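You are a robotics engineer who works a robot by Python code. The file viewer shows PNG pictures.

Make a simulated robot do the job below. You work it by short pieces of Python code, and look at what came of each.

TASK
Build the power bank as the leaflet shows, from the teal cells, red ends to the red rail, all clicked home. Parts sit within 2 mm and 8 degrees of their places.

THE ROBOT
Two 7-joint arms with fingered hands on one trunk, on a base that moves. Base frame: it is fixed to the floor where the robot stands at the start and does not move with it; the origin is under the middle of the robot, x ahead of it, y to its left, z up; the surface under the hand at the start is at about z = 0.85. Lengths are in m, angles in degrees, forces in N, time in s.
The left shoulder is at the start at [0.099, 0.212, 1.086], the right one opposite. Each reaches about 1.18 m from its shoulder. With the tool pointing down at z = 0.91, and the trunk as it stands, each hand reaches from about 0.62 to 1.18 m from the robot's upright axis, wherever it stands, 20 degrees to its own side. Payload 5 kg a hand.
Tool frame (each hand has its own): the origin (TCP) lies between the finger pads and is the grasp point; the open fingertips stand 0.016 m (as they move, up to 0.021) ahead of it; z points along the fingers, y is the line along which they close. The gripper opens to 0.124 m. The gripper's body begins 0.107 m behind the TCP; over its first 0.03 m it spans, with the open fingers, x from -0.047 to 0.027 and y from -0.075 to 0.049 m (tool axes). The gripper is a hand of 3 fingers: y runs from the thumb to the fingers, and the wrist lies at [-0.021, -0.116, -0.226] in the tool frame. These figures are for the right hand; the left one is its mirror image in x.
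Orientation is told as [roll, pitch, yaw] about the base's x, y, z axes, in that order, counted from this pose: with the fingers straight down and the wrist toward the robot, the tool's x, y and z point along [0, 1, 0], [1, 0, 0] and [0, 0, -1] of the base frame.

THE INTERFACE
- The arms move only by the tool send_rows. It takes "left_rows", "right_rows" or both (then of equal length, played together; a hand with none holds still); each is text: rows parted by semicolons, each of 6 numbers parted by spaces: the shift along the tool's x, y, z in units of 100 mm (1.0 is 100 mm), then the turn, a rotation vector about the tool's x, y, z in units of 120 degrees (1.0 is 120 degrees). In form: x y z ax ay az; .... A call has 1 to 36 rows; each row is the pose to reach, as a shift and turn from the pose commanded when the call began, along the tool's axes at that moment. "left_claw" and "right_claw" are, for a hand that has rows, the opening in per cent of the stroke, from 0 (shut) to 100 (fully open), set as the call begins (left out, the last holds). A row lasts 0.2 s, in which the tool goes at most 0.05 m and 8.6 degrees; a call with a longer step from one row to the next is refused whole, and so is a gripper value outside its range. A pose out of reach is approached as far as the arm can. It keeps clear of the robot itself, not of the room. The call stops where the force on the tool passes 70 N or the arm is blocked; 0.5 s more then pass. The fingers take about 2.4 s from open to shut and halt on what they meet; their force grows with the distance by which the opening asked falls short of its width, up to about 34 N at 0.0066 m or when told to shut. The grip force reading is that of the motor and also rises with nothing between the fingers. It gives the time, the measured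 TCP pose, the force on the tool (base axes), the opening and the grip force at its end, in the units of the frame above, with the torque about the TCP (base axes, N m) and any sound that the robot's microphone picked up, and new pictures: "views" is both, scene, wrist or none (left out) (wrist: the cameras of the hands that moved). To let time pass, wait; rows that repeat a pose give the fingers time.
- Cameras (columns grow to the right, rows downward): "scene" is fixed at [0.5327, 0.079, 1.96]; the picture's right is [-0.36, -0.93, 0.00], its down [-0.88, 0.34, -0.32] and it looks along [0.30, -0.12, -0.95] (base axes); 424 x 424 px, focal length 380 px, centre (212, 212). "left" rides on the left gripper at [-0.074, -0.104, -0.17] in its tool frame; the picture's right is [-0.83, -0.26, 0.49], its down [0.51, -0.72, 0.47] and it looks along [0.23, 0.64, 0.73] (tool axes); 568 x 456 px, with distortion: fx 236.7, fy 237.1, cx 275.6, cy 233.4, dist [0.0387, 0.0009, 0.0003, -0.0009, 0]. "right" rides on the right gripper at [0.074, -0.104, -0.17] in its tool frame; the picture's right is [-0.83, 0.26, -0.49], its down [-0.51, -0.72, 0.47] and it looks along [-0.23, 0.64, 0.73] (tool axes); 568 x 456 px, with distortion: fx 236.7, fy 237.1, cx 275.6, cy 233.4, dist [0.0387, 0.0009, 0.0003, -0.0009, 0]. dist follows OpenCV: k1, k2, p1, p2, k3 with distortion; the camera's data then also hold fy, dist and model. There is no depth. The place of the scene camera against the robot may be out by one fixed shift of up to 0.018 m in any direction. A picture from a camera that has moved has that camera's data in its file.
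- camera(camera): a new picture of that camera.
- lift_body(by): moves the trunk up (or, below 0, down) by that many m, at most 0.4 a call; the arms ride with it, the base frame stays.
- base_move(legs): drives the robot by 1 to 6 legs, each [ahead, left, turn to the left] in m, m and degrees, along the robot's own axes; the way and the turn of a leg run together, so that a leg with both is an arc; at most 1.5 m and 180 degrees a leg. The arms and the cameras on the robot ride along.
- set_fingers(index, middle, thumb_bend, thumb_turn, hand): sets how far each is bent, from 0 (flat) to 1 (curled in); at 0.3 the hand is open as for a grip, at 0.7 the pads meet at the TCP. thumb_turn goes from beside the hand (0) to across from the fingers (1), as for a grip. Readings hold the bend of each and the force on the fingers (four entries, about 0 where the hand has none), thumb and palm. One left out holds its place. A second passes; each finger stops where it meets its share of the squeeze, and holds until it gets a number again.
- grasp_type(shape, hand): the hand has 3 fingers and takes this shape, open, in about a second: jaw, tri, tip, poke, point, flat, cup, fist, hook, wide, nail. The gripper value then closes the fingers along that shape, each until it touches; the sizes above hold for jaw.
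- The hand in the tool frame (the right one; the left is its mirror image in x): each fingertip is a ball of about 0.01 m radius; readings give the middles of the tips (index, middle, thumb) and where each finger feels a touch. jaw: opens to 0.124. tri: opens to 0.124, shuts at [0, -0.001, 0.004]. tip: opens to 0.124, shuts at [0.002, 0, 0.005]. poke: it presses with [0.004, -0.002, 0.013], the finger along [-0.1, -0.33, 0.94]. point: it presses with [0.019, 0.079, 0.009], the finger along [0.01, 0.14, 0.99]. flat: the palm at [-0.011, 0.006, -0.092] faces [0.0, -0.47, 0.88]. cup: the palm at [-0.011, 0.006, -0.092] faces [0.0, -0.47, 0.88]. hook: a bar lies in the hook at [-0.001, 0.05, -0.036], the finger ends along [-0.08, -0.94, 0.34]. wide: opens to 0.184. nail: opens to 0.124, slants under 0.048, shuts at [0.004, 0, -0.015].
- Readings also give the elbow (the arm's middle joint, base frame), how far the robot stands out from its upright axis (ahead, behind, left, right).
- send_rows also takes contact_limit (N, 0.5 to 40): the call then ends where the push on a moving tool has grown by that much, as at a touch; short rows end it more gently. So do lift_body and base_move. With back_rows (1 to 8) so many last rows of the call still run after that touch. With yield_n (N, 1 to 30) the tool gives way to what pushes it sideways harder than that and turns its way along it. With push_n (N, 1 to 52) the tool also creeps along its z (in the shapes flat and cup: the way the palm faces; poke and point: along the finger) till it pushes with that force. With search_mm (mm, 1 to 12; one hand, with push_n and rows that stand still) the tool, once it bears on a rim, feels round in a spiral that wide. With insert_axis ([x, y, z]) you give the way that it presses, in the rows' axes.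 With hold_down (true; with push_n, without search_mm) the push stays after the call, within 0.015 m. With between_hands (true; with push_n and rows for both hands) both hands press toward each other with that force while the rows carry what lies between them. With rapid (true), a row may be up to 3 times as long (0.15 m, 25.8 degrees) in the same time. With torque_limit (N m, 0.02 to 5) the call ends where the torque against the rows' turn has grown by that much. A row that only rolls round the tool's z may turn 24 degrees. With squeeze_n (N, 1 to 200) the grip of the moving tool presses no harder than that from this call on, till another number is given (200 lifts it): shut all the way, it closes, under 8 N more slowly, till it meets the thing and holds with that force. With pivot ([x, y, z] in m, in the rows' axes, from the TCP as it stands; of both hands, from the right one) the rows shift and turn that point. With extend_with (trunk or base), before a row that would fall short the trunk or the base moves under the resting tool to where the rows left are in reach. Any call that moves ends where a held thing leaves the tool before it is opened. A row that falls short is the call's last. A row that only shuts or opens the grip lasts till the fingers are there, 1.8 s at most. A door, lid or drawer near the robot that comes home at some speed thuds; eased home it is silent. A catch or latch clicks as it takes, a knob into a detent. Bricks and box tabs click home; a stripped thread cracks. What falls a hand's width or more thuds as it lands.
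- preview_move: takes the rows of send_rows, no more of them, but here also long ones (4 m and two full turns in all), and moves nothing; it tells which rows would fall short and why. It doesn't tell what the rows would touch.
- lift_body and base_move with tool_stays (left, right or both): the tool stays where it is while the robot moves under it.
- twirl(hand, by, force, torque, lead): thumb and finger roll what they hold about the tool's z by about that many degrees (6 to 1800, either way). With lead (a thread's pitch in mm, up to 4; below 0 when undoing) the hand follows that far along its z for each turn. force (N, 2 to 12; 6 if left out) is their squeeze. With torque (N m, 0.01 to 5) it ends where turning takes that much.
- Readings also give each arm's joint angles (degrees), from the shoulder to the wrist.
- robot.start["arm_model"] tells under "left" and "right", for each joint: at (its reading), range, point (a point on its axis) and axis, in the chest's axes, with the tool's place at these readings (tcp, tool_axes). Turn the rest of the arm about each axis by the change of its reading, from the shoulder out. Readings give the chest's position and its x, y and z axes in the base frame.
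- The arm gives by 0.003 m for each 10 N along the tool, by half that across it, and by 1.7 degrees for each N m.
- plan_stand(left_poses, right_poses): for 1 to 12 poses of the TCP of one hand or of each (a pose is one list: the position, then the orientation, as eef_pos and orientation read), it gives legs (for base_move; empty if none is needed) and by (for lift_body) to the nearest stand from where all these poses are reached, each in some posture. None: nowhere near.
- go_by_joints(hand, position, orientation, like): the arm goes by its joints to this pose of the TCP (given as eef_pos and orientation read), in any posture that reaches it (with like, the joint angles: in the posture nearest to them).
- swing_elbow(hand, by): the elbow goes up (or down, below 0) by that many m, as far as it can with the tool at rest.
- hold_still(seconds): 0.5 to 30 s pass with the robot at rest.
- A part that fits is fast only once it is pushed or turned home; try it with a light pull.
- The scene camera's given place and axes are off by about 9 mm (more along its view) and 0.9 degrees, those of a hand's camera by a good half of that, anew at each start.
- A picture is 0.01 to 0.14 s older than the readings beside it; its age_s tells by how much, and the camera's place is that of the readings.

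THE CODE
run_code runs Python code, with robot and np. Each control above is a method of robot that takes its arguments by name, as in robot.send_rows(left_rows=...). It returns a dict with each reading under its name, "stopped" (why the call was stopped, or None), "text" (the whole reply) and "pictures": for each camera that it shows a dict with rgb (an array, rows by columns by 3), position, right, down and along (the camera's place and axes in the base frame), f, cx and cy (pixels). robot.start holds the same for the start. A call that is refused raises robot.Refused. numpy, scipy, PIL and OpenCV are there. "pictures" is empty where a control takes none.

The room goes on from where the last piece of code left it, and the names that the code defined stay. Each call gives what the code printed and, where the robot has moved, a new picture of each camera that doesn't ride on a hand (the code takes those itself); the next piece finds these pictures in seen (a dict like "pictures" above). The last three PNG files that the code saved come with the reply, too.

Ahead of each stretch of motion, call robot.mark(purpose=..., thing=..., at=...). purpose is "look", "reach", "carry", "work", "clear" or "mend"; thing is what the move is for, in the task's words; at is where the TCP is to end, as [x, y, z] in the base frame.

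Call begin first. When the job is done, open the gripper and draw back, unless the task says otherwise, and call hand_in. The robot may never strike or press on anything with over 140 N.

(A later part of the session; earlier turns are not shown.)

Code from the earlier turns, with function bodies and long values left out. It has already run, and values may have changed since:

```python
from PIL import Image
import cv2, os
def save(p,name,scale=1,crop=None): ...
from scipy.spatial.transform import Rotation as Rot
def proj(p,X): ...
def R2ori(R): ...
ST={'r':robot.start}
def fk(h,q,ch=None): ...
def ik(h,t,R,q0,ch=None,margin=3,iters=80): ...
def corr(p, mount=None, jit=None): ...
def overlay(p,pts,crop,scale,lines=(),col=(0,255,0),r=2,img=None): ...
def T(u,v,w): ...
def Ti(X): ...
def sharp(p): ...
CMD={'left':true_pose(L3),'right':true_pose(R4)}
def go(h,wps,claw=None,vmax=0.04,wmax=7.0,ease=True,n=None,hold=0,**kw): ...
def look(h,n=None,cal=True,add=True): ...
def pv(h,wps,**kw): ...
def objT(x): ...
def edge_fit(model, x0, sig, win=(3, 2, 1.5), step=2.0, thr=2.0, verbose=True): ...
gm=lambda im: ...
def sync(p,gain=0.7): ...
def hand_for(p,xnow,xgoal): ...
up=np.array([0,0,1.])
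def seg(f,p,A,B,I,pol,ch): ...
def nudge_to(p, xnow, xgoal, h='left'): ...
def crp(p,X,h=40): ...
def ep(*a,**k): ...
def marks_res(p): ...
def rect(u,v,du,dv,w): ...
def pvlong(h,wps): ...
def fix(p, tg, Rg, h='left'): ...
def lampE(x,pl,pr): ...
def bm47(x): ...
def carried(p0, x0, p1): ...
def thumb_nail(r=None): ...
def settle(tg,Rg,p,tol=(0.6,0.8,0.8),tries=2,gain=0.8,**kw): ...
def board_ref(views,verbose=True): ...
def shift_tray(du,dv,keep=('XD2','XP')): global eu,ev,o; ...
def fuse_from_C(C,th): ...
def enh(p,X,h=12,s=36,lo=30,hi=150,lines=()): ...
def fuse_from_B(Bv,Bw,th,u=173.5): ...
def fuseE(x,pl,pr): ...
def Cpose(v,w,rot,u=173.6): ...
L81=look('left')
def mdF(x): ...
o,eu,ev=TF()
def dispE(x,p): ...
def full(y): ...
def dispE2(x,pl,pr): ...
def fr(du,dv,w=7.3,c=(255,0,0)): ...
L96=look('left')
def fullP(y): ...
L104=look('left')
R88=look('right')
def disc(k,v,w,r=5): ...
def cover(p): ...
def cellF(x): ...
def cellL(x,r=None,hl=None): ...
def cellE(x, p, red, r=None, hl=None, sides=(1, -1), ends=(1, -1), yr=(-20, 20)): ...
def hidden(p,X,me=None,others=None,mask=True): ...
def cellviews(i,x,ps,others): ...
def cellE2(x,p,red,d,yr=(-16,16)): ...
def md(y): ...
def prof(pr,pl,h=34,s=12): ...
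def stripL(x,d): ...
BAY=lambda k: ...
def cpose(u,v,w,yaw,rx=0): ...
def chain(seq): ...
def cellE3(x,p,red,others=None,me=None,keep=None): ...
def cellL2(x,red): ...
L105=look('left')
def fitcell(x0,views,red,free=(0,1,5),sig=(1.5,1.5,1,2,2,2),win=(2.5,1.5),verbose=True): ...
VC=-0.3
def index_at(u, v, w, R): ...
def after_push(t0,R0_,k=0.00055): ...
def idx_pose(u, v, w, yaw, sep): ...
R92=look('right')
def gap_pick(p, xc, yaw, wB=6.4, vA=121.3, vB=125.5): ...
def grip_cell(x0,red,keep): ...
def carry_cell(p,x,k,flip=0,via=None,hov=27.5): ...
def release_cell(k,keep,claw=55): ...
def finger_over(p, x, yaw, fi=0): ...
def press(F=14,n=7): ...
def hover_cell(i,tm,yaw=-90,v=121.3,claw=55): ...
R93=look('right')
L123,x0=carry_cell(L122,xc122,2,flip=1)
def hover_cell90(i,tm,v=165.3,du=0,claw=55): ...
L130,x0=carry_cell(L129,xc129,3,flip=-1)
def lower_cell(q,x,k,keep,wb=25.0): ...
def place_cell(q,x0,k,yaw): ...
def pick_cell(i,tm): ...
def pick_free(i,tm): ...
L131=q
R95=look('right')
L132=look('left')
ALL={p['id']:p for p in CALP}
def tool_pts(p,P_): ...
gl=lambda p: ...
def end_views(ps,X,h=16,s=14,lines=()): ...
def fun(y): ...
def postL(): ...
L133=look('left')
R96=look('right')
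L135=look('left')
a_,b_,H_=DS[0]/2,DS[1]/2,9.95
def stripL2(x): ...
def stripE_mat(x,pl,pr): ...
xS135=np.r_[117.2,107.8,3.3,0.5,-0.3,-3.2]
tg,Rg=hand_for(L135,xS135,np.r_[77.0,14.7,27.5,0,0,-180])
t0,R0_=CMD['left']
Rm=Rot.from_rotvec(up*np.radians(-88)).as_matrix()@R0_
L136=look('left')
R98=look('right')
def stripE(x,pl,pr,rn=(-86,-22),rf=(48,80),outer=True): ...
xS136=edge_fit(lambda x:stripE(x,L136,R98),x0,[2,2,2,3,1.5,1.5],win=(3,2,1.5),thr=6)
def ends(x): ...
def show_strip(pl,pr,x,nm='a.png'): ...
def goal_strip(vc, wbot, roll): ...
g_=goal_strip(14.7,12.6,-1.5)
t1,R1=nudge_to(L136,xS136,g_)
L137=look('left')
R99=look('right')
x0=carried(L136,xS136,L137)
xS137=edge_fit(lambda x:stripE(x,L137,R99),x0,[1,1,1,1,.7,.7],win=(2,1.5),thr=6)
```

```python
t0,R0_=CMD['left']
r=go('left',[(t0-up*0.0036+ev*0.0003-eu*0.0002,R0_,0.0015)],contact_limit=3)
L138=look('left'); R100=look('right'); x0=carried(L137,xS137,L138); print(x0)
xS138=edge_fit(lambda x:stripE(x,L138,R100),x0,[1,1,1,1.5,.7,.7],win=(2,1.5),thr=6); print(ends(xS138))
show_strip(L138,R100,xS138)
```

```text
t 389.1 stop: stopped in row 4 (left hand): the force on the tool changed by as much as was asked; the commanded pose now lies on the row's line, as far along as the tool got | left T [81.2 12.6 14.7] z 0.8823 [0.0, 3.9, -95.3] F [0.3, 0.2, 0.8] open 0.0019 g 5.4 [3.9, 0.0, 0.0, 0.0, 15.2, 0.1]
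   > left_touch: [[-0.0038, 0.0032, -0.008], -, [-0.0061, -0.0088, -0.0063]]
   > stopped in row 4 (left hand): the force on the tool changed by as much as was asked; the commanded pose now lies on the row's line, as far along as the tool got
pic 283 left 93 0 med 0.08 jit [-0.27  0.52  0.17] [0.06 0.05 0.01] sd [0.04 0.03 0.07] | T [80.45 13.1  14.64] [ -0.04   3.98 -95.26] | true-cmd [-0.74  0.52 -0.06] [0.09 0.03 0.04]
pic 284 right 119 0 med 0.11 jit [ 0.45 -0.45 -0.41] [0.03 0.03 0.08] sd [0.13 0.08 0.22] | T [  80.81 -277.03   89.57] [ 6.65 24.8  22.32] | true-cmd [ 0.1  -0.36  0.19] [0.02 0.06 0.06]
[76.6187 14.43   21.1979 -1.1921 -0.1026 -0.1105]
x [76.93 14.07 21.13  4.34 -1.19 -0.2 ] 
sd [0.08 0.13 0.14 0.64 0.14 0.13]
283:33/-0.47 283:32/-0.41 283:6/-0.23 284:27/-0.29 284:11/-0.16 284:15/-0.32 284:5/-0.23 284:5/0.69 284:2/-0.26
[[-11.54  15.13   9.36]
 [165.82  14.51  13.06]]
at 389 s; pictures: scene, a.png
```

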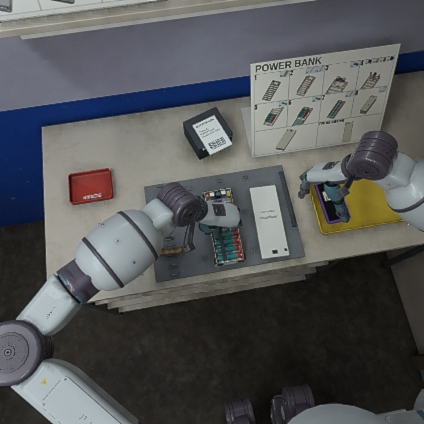

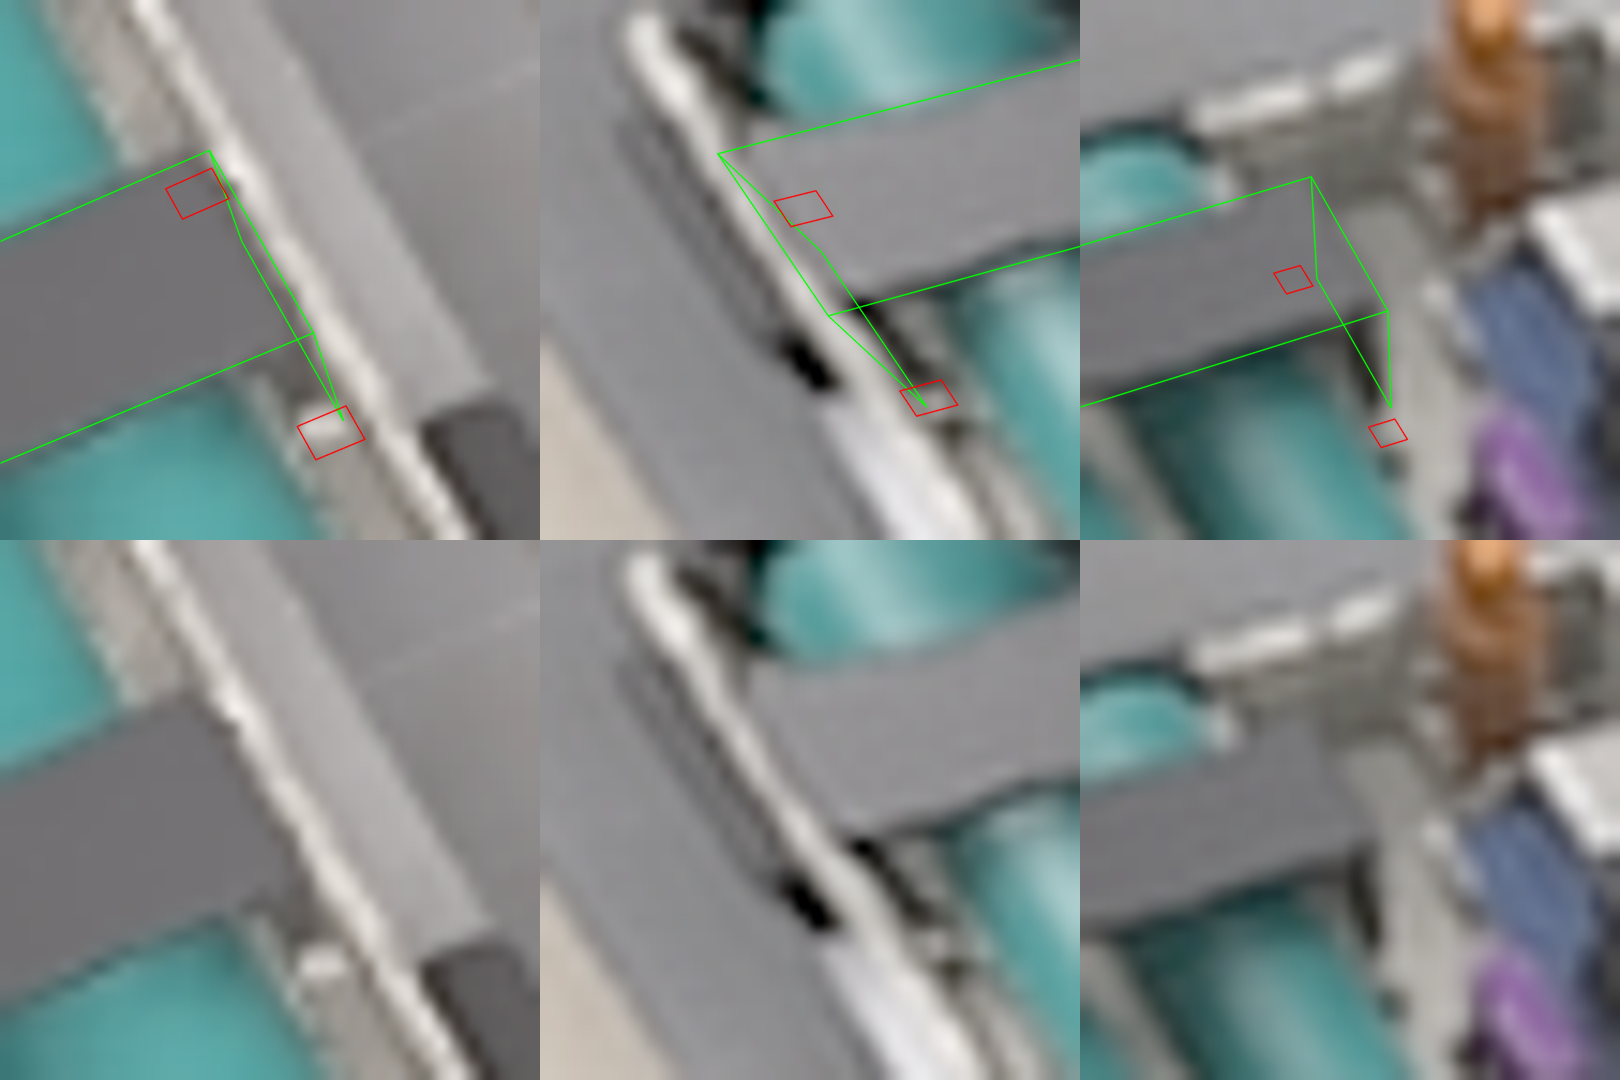

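```python
def pl_(v,w,du=2.4,dv=1.6,u=165.9): return rect(u,v,du,dv,w)
def postpanel(ps,v,w=12,h=7,s=30):
    X=T(165.9,v,11)
    Ls=[pl_(v,w),(pl_(v,9.1),(0,0,255))]
    return np.vstack([np.hstack([overlay(corr(p),[],crp(p,X,h),s,L_,img=enh_(p,X,h)) for p in ps]) for L_ in (Ls,[])])
def enh_(p,X,h):
    im=sharp(p).astype(float); c=crp(p,X,h-2); sub=im[max(c[1],0):c[3],max(c[0],0):c[2]]; lo,hi=np.percentile(sub,3),np.percentile(sub,99.5)
    return np.clip((im-lo)/(hi-lo)*235+10,0,255).astype(np.uint8)
Image.fromarray(postpanel([L96,L104,L131,L135],VC+22.5)).save('a.png')
Image.fromarray(postpanel([L96,L104,L131,R96],VC+7.5)).save('b.png')
```

```text
at 389 s; pictures: a.png, b.png
```

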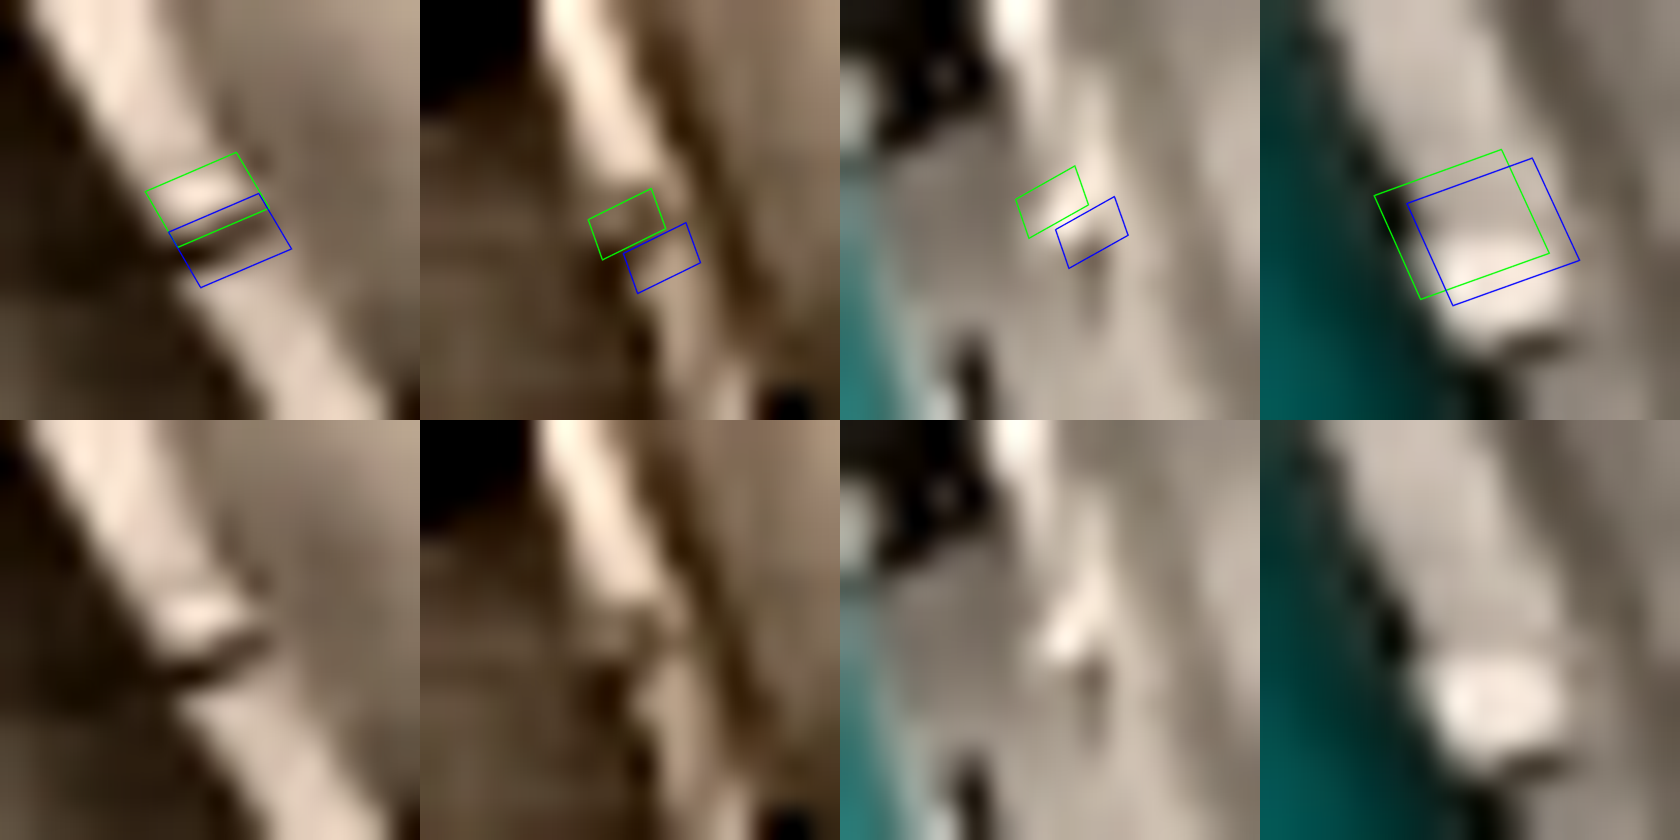

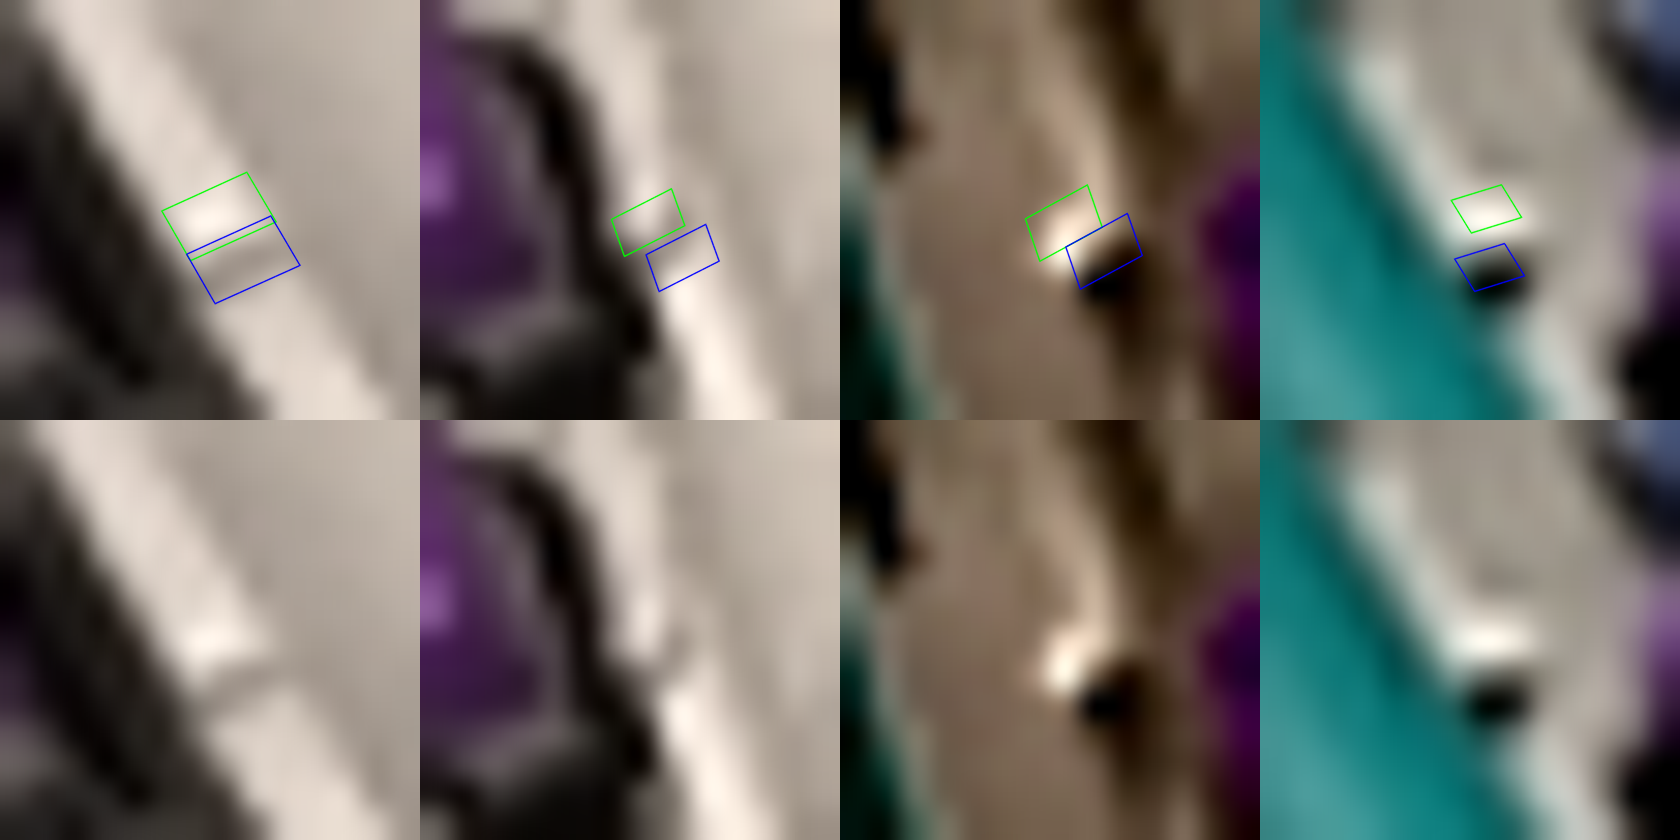

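```python
for nm,p in (('L96',L96),('L123',L123),('L131',L131),('L132',L132),('L133',L133),('L135',L135),('R88',R88),('R96',R96),('R100',R100)):
    try:
        ks=[1,2] if nm not in('L133','L135') else [1]
        y=board_ref([(p,ks,[(-22,-12),(12,22)] if len(ks)==2 else [(12,22)])],verbose=False); print(nm,np.round(y,2))
    except Exception as e: print(nm,e)
# outer top edge of the side walls and the red rail
def wallv(p,u0,u1,v,w,sg,pol,ch='g'): return ep(p,T(u0,v,w),T(u1,v,w),ev*sg,pol,ch)
for nm,p in (('R88',R88),('R92',R92),('R93',R93),('R95',R95),('R96',R96),('R100',R100)):
    print(nm,'red rail outer',[wallv(p,u,u+25,-38.0,13,1,1,'red') for u in (-8,60,135)])
for nm,p in (('L96',L96),('L104',L104),('L130',L130),('L136',L136),('L138',L138)):
    print(nm,'red rail top outer',[wallv(p,u,u+25,-38.0,16,1,1,'red') for u in (-8,30)])
```

```text
L96 [192.01  -0.25   0.31]
L123 [192.    -1.06   0.23]
L131 [192.04  -0.82   0.31]
L132 [191.99  -0.41   0.33]
L133 [192.13  -0.38   0.39]
L135 [192.09  -0.37   0.28]
R88 [191.72  -1.15  -0.21]
R96 [191.81  -1.02   0.21]
R100 [191.77  -1.06   0.17]
R88 red rail outer [-0.27, -0.58, -0.85]
R92 red rail outer [-0.23, -0.46, -0.61]
R93 red rail outer [-0.28, -0.53, -0.58]
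R95 red rail outer [-0.77, -0.72, -0.63]
R96 red rail outer [-0.58, -0.55, -0.6]
R100 red rail outer [-0.28, -0.73, -0.75]
L96 red rail top outer [0.05, 0.0]
L104 red rail top outer [-0.26, -0.4]
L130 red rail top outer [-0.58, -0.56]
L136 red rail top outer [-0.83, -0.87]
L138 red rail top outer [-0.61, -0.62]
at 389 s; pictures: none, as the robot has not moved
```

```python
def stripE2(x,pl,pr): 
    E=stripE(x,pl,pr); return [E[i] for i in (0,1,2,3,4)]
def fit_strip(x0,pl,pr,roll=None,verbose=False):
    x0=np.array(x0,float)
    if roll is not None: x0[3]=roll
    fr=[0,1,2,4,5]
    def fl(y): x=x0.copy(); x[fr]=y; return x
    y=edge_fit(lambda y:stripE2(fl(y),pl,pr),x0[fr],[1,2,2,2,2],win=(2,1.5),thr=6,verbose=verbose); return fl(y)
for nm,x0,pl,pr,ro in (('136',xS136,L136,R98,-5),('137',xS137,L137,R99,-1.3),('138',xS138,L138,R100,-1.3),('138',xS138,L138,R100,-4)):
    x=fit_strip(x0,pl,pr,ro,True); print(nm,np.round(x,2),ends(x).tolist())
X=T(165.9,12,14)
Image.fromarray(np.hstack([overlay(corr(p),[],crp(R100,X,12),20,[pl_(VC+7.5,12)],img=enh_(p,X,12)) for p in (R98,R99,R100,R96)])).save('a.png')
```

```text
x [77.19 17.44 22.73  0.01 -0.26] 
sd [0.07 0.13 0.14 0.14 0.13]
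279:36/-0.30 279:33/-0.31 279:6/0.02 280:20/-0.03 280:9/0.07
136 [77.19 17.44 22.73 -5.    0.01 -0.26] [[-11.52, 16.97, 12.83], [165.88, 16.17, 12.8]]
x [77.14 14.82 22.62  0.14  0.11] 
sd [0.08 0.13 0.14 0.14 0.13]
281:36/-0.26 281:33/-0.24 281:6/0.06 282:27/0.01 282:10/0.02
137 [77.14 14.82 22.62 -1.3   0.14  0.11] [[-11.59, 14.42, 12.88], [165.81, 14.77, 12.46]]
x [76.85 14.61 21.38 -0.82  0.07] 
sd [0.07 0.12 0.13 0.13 0.12]
283:37/-0.14 283:33/-0.15 283:6/0.00 284:28/0.00 284:11/-0.02
138 [76.85 14.61 21.38 -1.3  -0.82  0.07] [[-11.7, 14.28, 10.16], [165.68, 14.5, 12.7]]
x [76.86 14.71 21.55 -0.83  0.07] 
sd [0.07 0.11 0.13 0.13 0.11]
283:37/-0.02 283:33/-0.04 283:6/-0.01 284:28/-0.02 284:11/-0.02
138 [76.86 14.71 21.55 -4.   -0.83  0.07] [[-11.69, 13.91, 10.34], [165.69, 14.13, 12.91]]
at 389 s; pictures: a.png
```

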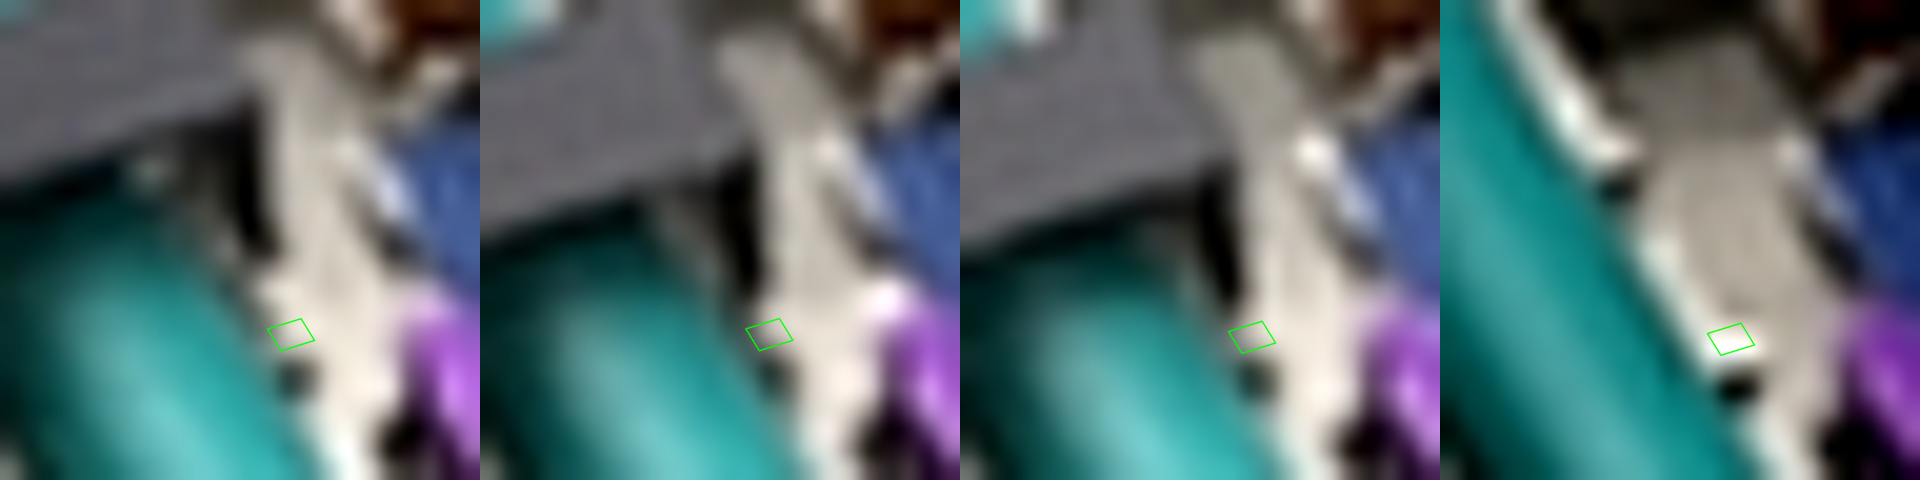

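```python
xS138=fit_strip(xS138,L138,R100,-3)
g_=xS138+[0,-0.35,-1.4,0,0,-0.25]
sync(L138,0.5)
t1,R1=nudge_to(L138,xS138,g_)
r=go('left',[(t1+up*0.001,R1,0.001),(t1,R1,0.001)],n=2)
L139=look('left'); R101=look('right'); x0=carried(L138,xS138,L139); print(x0)
xS139=fit_strip(x0,L139,R101,-3,True); print(ends(xS139))
show_strip(L139,R101,xS139)
```

```text
t 389.6 stop: None | left T [81.2 12.5 14.6] z 0.8822 [0.0, 3.9, -95.3] F [0.5, 0.9, 1.4] open 0.0021 g 4.9 [4.2, 0.0, 0.1, 0.0, 15.3, 0.0]
   > left_touch: [[-0.0048, 0.0036, -0.0081], -, [-0.0062, -0.0079, -0.0058]]
pic 285 left 92 0 med 0.07 jit [-0.28  0.55  0.17] [0.06 0.05 0.02] sd [0.04 0.03 0.07] | T [80.42 13.05 14.51] [ -0.03   3.98 -95.25] | true-cmd [-0.39  0.58  1.24] [0.04 0.01 0.28]
pic 286 right 113 0 med 0.10 jit [ 0.52 -0.45 -0.4 ] [0.03 0.03 0.09] sd [0.13 0.08 0.22] | T [  80.76 -277.04   89.69] [ 6.65 24.79 22.32] | true-cmd [ 0.05 -0.37  0.31] [0.02 0.05 0.06]
[76.8206 14.628  21.3521 -3.0047 -0.8339  0.0811]
x [76.84 14.66 21.37 -0.84  0.13] 
sd [0.07 0.11 0.13 0.13 0.11]
285:37/-0.07 285:33/-0.08 285:6/-0.05 286:27/-0.04 286:11/-0.02
[[-11.71  13.94  10.13]
 [165.67  14.33  12.74]]
at 390 s; pictures: scene, a.png
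```

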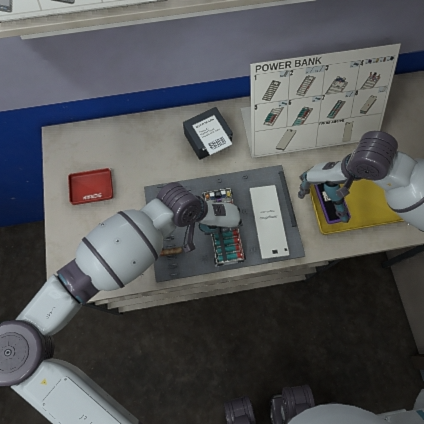

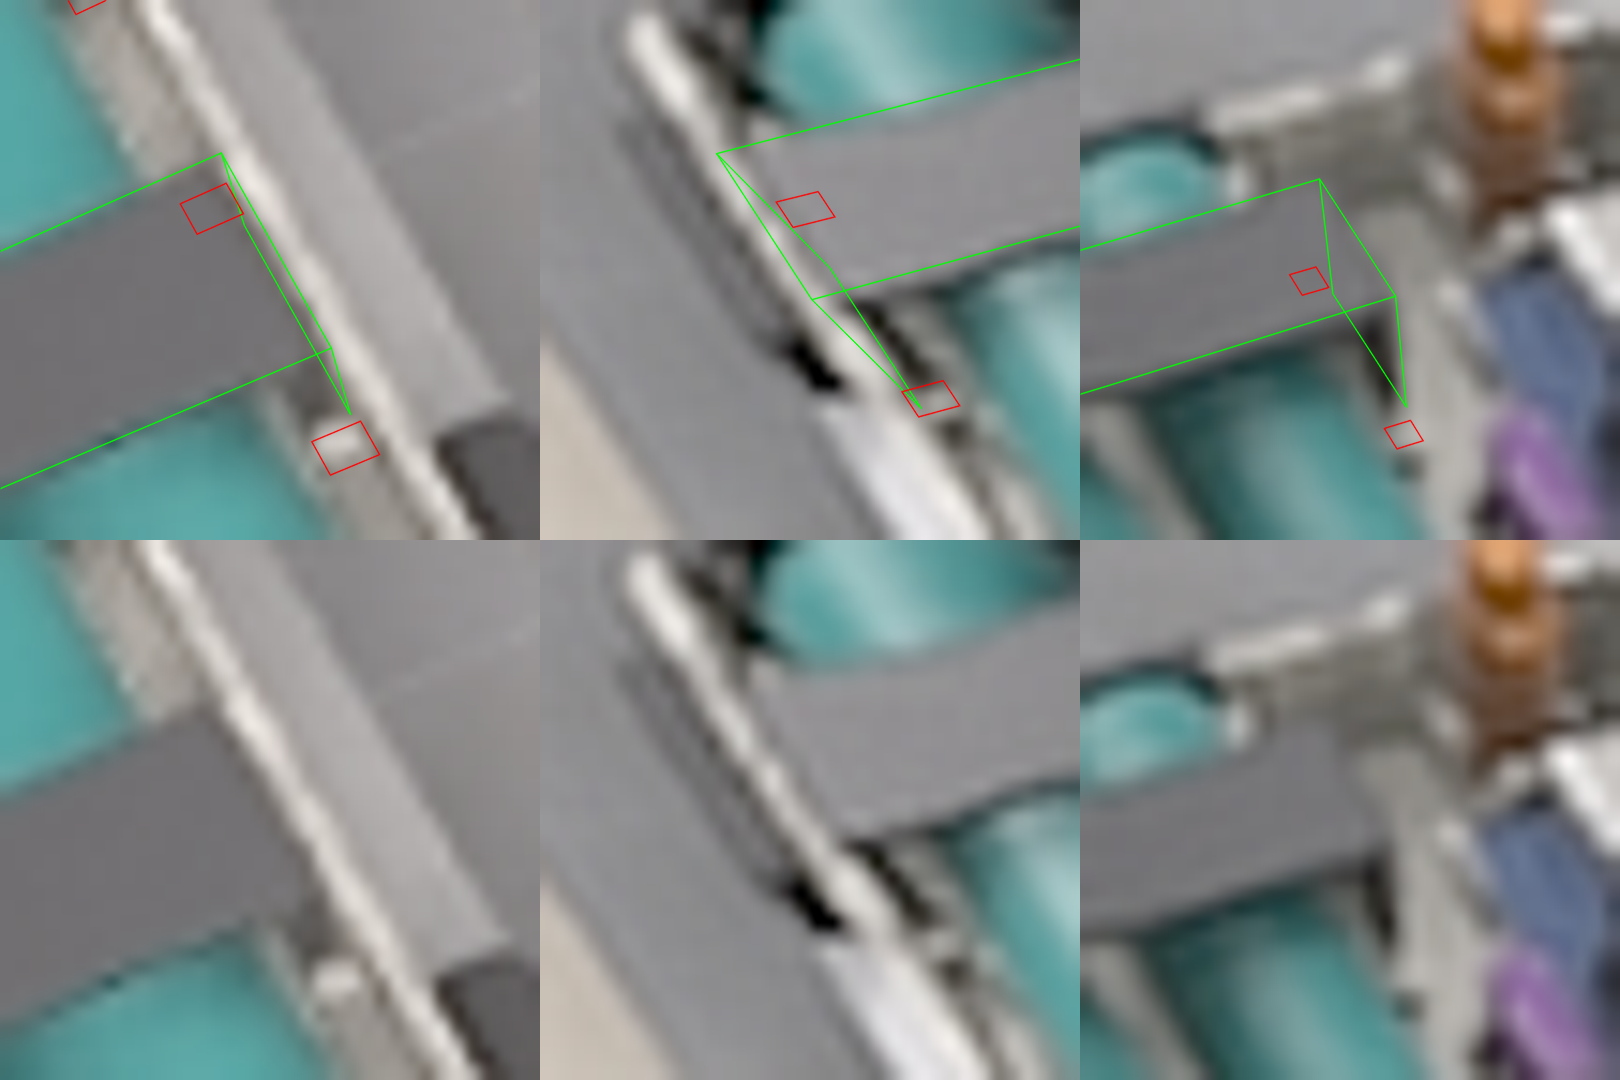

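```python
g_=xS139+[0,-0.6,-0.3,0,0,-0.25]
t1,R1=nudge_to(L139,xS139,g_)
r=go('left',[(t1,R1,0.001)],n=3,ease=False)
L140=look('left'); R102=look('right'); x0=carried(L139,xS139,L140); print(x0)
xS140=fit_strip(x0,L140,R102,-3,True); print(ends(xS140))
show_strip(L140,R102,xS140)
```

```text
t 390.5 stop: None | left T [81.9 11.6 12.7] z 0.8803 [0.0, 4.0, -95.7] F [2.7, -0.7, 2.6] open 0.0019 g 4.9 [7.1, 0.0, 0.0, 0.0, 1.8, 0.0]
   > left_touch: [[-0.0054, 0.0024, -0.0073], -, [-0.0029, -0.0102, -0.0067]]
   > heard: snap
pic 287 left 94 0 med 0.09 jit [-0.12  0.8   0.93] [ 0.02 -0.01 -0.01] sd [0.04 0.03 0.07] | T [80.31 12.25 13.08] [ -0.03   4.   -95.71] | true-cmd [-0.49  0.39  0.11] [0.06 0.01 0.07]
pic 288 right 115 0 med 0.12 jit [ 0.45 -0.38 -0.4 ] [0.01 0.03 0.08] sd [0.13 0.08 0.22] | T [  80.94 -276.94   89.48] [ 6.63 24.8  22.31] | true-cmd [ 0.23 -0.27  0.11] [0.   0.06 0.06]
[76.7367 13.8842 19.9419 -2.978  -0.8384 -0.3323]
x [76.74 14.54 19.92 -0.04 -0.22] 
sd [0.07 0.12 0.14 0.13 0.12]
287:35/-0.21 287:33/-0.21 287:6/-0.03 288:27/0.02 288:11/0.02
[[-11.96  14.36   9.92]
 [165.44  13.69  10.04]]
at 391 s; pictures: scene, a.png
```

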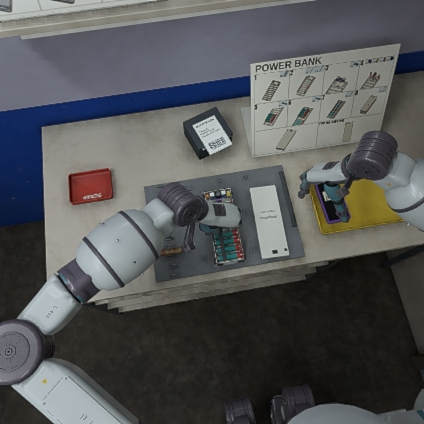

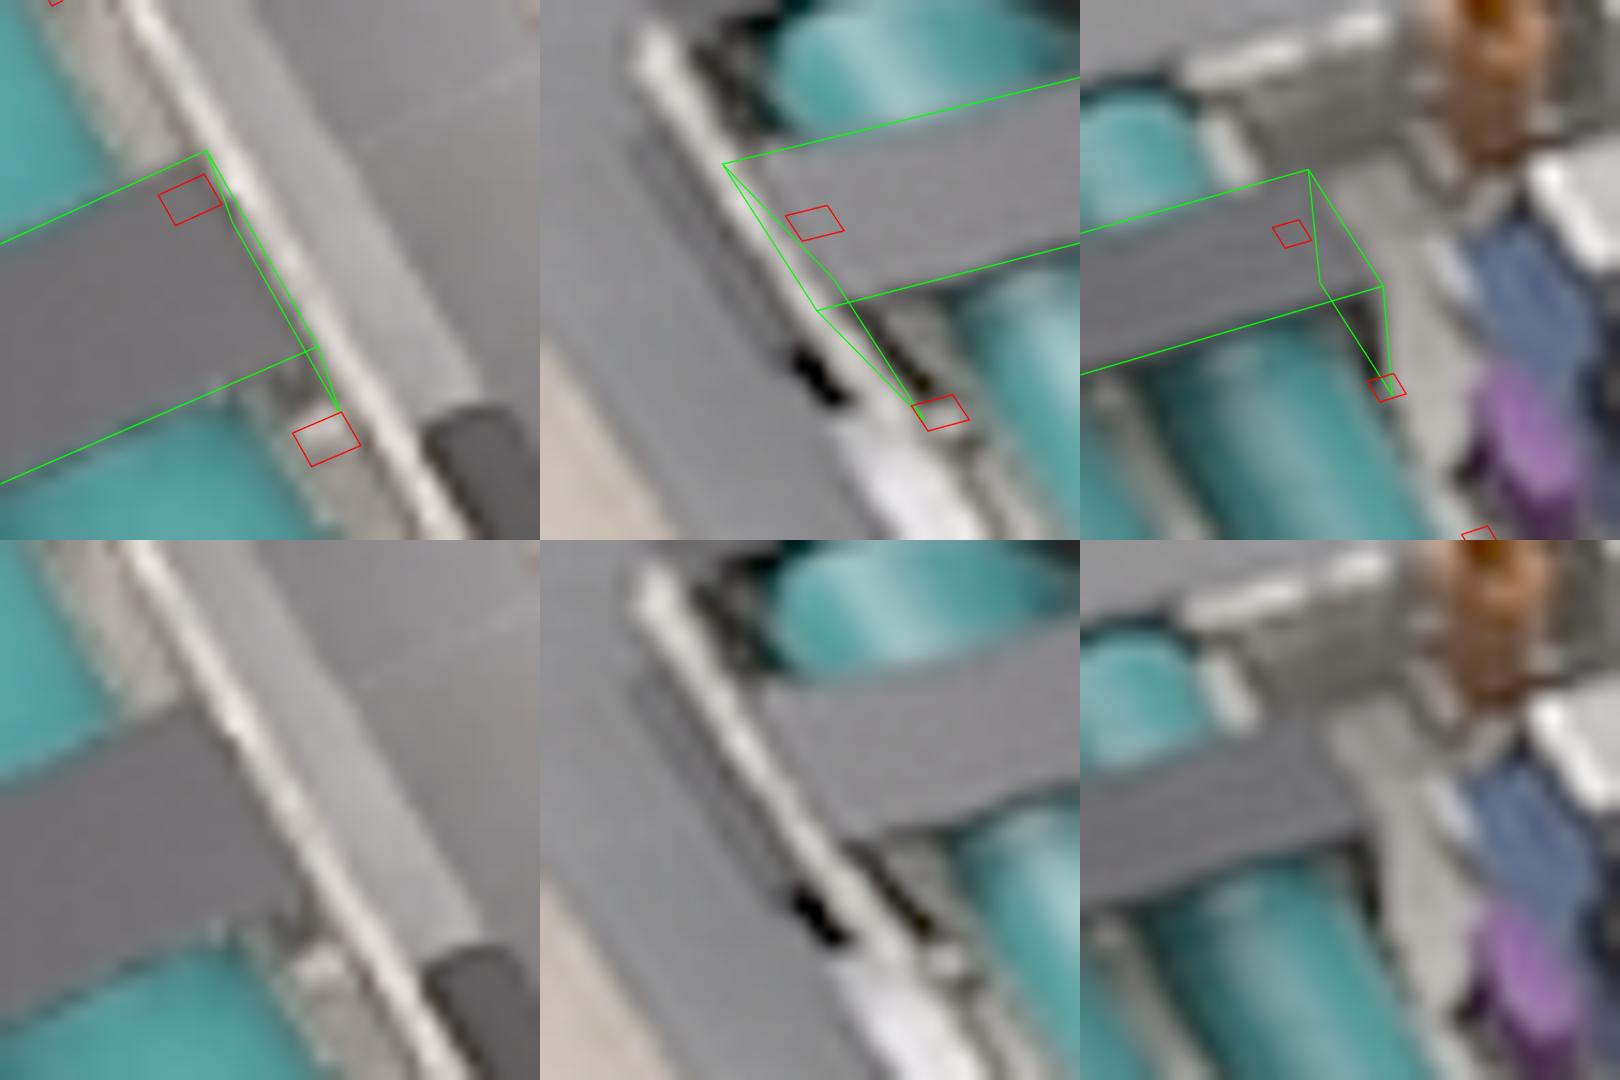

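```python
XSEAT1=xS140.copy()
# right strip from earlier pictures
def stripE_R(x):
    f=objT(x); p1=ALL[164]; E=[]
    E+=[seg(f,p1,(10,-b_,0),(85,-b_,0),(0,1,0),-1,'g'),seg(f,p1,(a_,b_,-2),(a_,b_,-H_+1),(-1,0,0),-1,'g'),seg(f,p1,(a_,-b_+4,0),(a_,b_-1,0),(-1,0,0),-1,'g'),seg(f,p1,(20,b_,-.8),(84,b_,-.8),(0,-1,0),-1,'g')]
    E+=[seg(f,R95,(-86,-b_,0),(5,-b_,0),(0,1,0),1,'g'),seg(f,L81,(-80,-b_,0),(55,-b_,0),(0,1,0),-1,'g'),seg(f,L104,(-80,-b_,0),(70,-b_,0),(0,1,0),-1,'g')]
    return E
def flR(y): return np.r_[y[0],y[1],1.95,0,0,y[2]]
y=edge_fit(lambda y:stripE_R(flR(y)),[149,-207,0],[3,3,2],win=(4,2.5,1.5)); XS2=flR(y)
def lidE(x,d,ps):
    f=objT(x); E=[]
    for p,segs in ps:
        for A,B,I in segs: E.append(seg(f,p,np.array(A)*[d[0]/2,d[1]/2,0],np.array(B)*[d[0]/2,d[1]/2,0],I,1,'g'))
    return E
PV=((-.95,1,0),(.95,1,0),(0,-1,0)); MV=((-.95,-1,0),(.95,-1,0),(0,1,0)); FU=((1,-.85,0),(1,.85,0),(-1,0,0)); NU=((-1,-.85,0),(-1,.85,0),(1,0,0))
LV=[(R95,[PV,FU,NU]),(ALL[164],[((0,-1,0),(.95,-1,0),(0,1,0)),FU,((0,1,0),(.95,1,0),(0,-1,0))]),(L104,[MV,NU,FU]),(L81,[MV,NU]),(ALL[79],[((0,-1,0),(.95,-1,0),(0,1,0)),FU,((-.2,1,0),(.95,1,0),(0,-1,0))])]
y=edge_fit(lambda y:lidE(np.r_[y[0],y[1],y[2],0,0,y[3]],y[4:6],LV),[88.5,-137.5,1.6,-1.7,222,80],[3,3,1,1,2,2],win=(4,2.5,1.5)); XLID=np.r_[y[0],y[1],y[2],0,0,y[3]]; DLID=y[4:6]
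tr,Rr=CMD['right']
def rbox(t,R): return Ti(t+np.array([[x,y,z] for x in(-37,31) for y in (-83,91) for z in (-159,15)])/1000@R.T)
for dv,dw,du,th in ((-140,10,0,8),(-150,15,-10,10)):
    R2=Rot.from_rotvec(eu*np.radians(th)).as_matrix()@Rr; t2=T(*(Ti(tr)+[du,dv,dw]))
    q=dict(corr(R102)); D_=R2@Rr.T
    q.update(position=t2+D_@(q['position']-tr),right=D_@q['right'],down=D_@q['down'],along=D_@q['along'])
    print(np.round(Ti(q['position'])),np.round([proj(q,T(u,v,19)) for u,v in ((-13,-15),(167,-15),(-15,40),(208,40),(208,-40))]).tolist())
    print(np.round(Ti(t2+np.array(ST['r']['right_fingertips'])@R2.T)).tolist(),np.round(rbox(t2,R2).max(0)),np.round(rbox(t2,R2).min(0)))
    pv('right',[(t2,R2)])
```

```text
x [ 148.91 -208.36   -0.16] 
sd [0.11 0.06 0.06]
164:52/-0.28 164:3/0.03 164:5/-0.03 164:39/-0.57 272:35/0.13 168:44/-0.32 207:46/-0.14
x [  87.84 -137.41    1.65   -2.17  221.28   79.43] 
sd [0.04 0.06 0.1  0.04 0.12 0.08]
272:87/-0.05 272:24/-0.11 272:31/-0.21 164:74/-0.01 164:47/0.05 164:76/-0.08 207:75/0.05 207:18/0.13 207:14/0.01 168:80/-0.04 168:21/0.06 79:75/0.02 79:32/0.01 79:93/0.14
[  36. -404.  309.] [[31.0, 68.0], [169.0, 36.0], [9.0, 35.0], [175.0, 4.0], [202.0, 42.0]]
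[[129.0, -371.0, 74.0], [142.0, -391.0, 66.0], [24.0, -456.0, 124.0]] [ 234. -341.  280.] [  -4. -493.   46.]
5 every row is in reach
[  26. -421.  315.] [[50.0, 76.0], [176.0, 45.0], [30.0, 47.0], [182.0, 15.0], [207.0, 49.0]]
[[119.0, -380.0, 80.0], [132.0, -400.0, 72.0], [14.0, -467.0, 127.0]] [ 224. -350.  284.] [ -14. -508.   52.]
5 right hand would fall short: row 5 (row 5: joint 7 at its end (1 is at the shoulder); short by 0.005 m and 0.0 degrees; another posture of the arm reaches the last pose; with extend_with the robot looks for a place from which the rows are in reach)
at 391 s; pictures: scene
```

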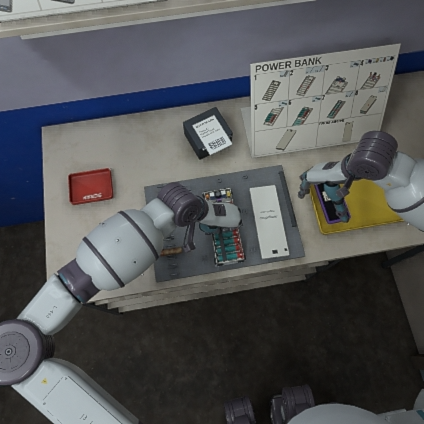

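```python
def ray(p,uv):
    q=corr(p); K=np.array([[q['f'],0,q['cx']],[0,q.get('fy',q['f']),q['cy']],[0,0,1]])
    n=cv2.undistortPoints(np.array([[uv]],float),K,np.array(q.get('dist',[0,0,0,0,0]),float))[0,0]
    return q['position'],n[0]*q['right']+n[1]*q['down']+q['along']
def atz(p,uv,z): c,d=ray(p,uv); return c+d*(z-c[2])/d[2]
for uv in ((760,468),(905,378),(925,378),(945,345)): X=atz(L105,np.array(uv)/2.5,0.0); print('floor',np.round(X,3),np.round(Ti(X)))
zt=T(0,0,-10)[2]
X=atz(L105,np.array((553,108))/2.5,zt); print('table corner',np.round(X,3),np.round(Ti(X)))
for nm,uv in (('charger',(505,200)),('blue box',(447,255)),('ytray',(550,305)),('ytray',(525,215))): print(nm,np.round(Ti(atz(L105,np.array(uv)/2.5,zt))))
R2=Rot.from_rotvec(eu*np.radians(8)).as_matrix()@Rr; t2=T(*(Ti(tr)+[0,-130,10]))
q0=np.array(ST['r']['right_joint angles']); q,e=ik('right',t2,R2,q0); print(np.round(q),e)
print(np.round(fk('right',q0)[2],3)); print(np.round(fk('right',q)[2],3))
```

```text
floor [ 0.556 -0.915  0.   ] [ -20. -882. -868.]
floor [ 0.164 -0.838  0.   ] [-419. -877. -868.]
floor [ 0.14  -0.796  0.   ] [-451. -841. -868.]
floor [ 0.05  -0.839  0.   ] [-532. -899. -868.]
table corner [ 0.538 -0.819  0.858] [ -56. -791.  -10.]
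charger [  46. -615.  -10.]
blue box [ 144. -598.  -10.]
ytray [  19. -284.  -10.]
ytray [  23. -520.  -10.]
[  99.   56.  -38.  100.  -90.  103. -169.] 0.009879041253274509
[[ 0.193 -0.154  1.093]
 [ 0.178 -0.236  1.093]
 [ 0.248 -0.36   1.076]
 [ 0.442 -0.635  1.047]
 [ 0.564 -0.573  1.097]
 [ 0.773 -0.387  1.206]
 [ 0.782 -0.378  1.152]]
[[ 0.193 -0.154  1.093]
 [ 0.178 -0.236  1.093]
 [ 0.227 -0.366  1.057]
 [ 0.373 -0.663  0.99 ]
 [ 0.501 -0.645  1.056]
 [ 0.738 -0.542  1.209]
 [ 0.749 -0.526  1.158]]
at 391 s; pictures: none, as the robot has not moved
```

```python
save(L140,'a.png',2); save(R102,'b.png',2)
s=robot.camera(camera='scene'); p=s['pictures']['scene']; save(p,'c.png',2)
print(ST['r']['text'] if 'text' in ST['r'] else '')
```

```text
time_s: 390.5
left_eef_pos: [0.8183, -0.0546, 0.8803]
left_orientation: [0.0, 4.0, -95.7]
left_ft_force: [2.7, -0.7, 2.6]
left_torque: [0.02, 0.07, 0.05]
left_opening: 0.0019
left_gripper_force: 4.9
left_shape: nail
left_bend: [0.75, 0.99, 0.52, 1.0]
left_finger forces: [7.1, 0.0, 0.0, 0.0, 1.8, 0.0]
left_fingertips: [[-0.0054, 0.0096, -0.0149], [0.0124, -0.0038, -0.0684], [-0.0034, -0.0119, -0.0171]]
left_touch: [[-0.0054, 0.0024, -0.0073], -, [-0.0029, -0.0102, -0.0067]]
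left_joint angles: [136.9, 46.8, -102.0, 106.0, 113.9, -55.6, -33.7]
left_elbow: [0.6528, 0.4388, 1.1552]
right_eef_pos: [0.7641, -0.3375, 0.9575]
right_orientation: [6.6, 24.8, 22.2]
right_ft_force: [0.4, -0.2, 0.2]
right_torque: [-0.02, 0.04, 0.01]
right_opening: 0.1236
right_gripper_force: 0.0
right_shape: jaw
right_bend: [0.3, 0.3, 0.3, 0.97]
right_finger forces: [0.0, 0.0, 0.0, 0.0, 0.1, 0.0]
right_fingertips: [[0.0091, 0.0708, 0.0035], [-0.0163, 0.072, 0.0048], [0.0004, -0.0727, 0.0011]]
right_joint angles: [115.0, 49.8, -61.5, 104.0, -91.2, 97.8, -156.8]
right_elbow: [0.4384, -0.6349, 1.0478]
left joints allow a turn about the tool's z of: [150.0, -180.0]
trunk travel left (down, up): [-0.282, 0.281]
robot x, y, heading: [0.1159, -0.0119, -10.5]
stands out: [0.801, 0.296, 0.623, 0.65]
chest position: [0.1998, -0.0252, 1.1047]
chest axes: [[0.798, -0.1444, -0.5851], [0.178, 0.984, 0.0], [0.5758, -0.1041, 0.8109]]
heard: snap
at 391 s; pictures: a.png, b.png, c.png
```

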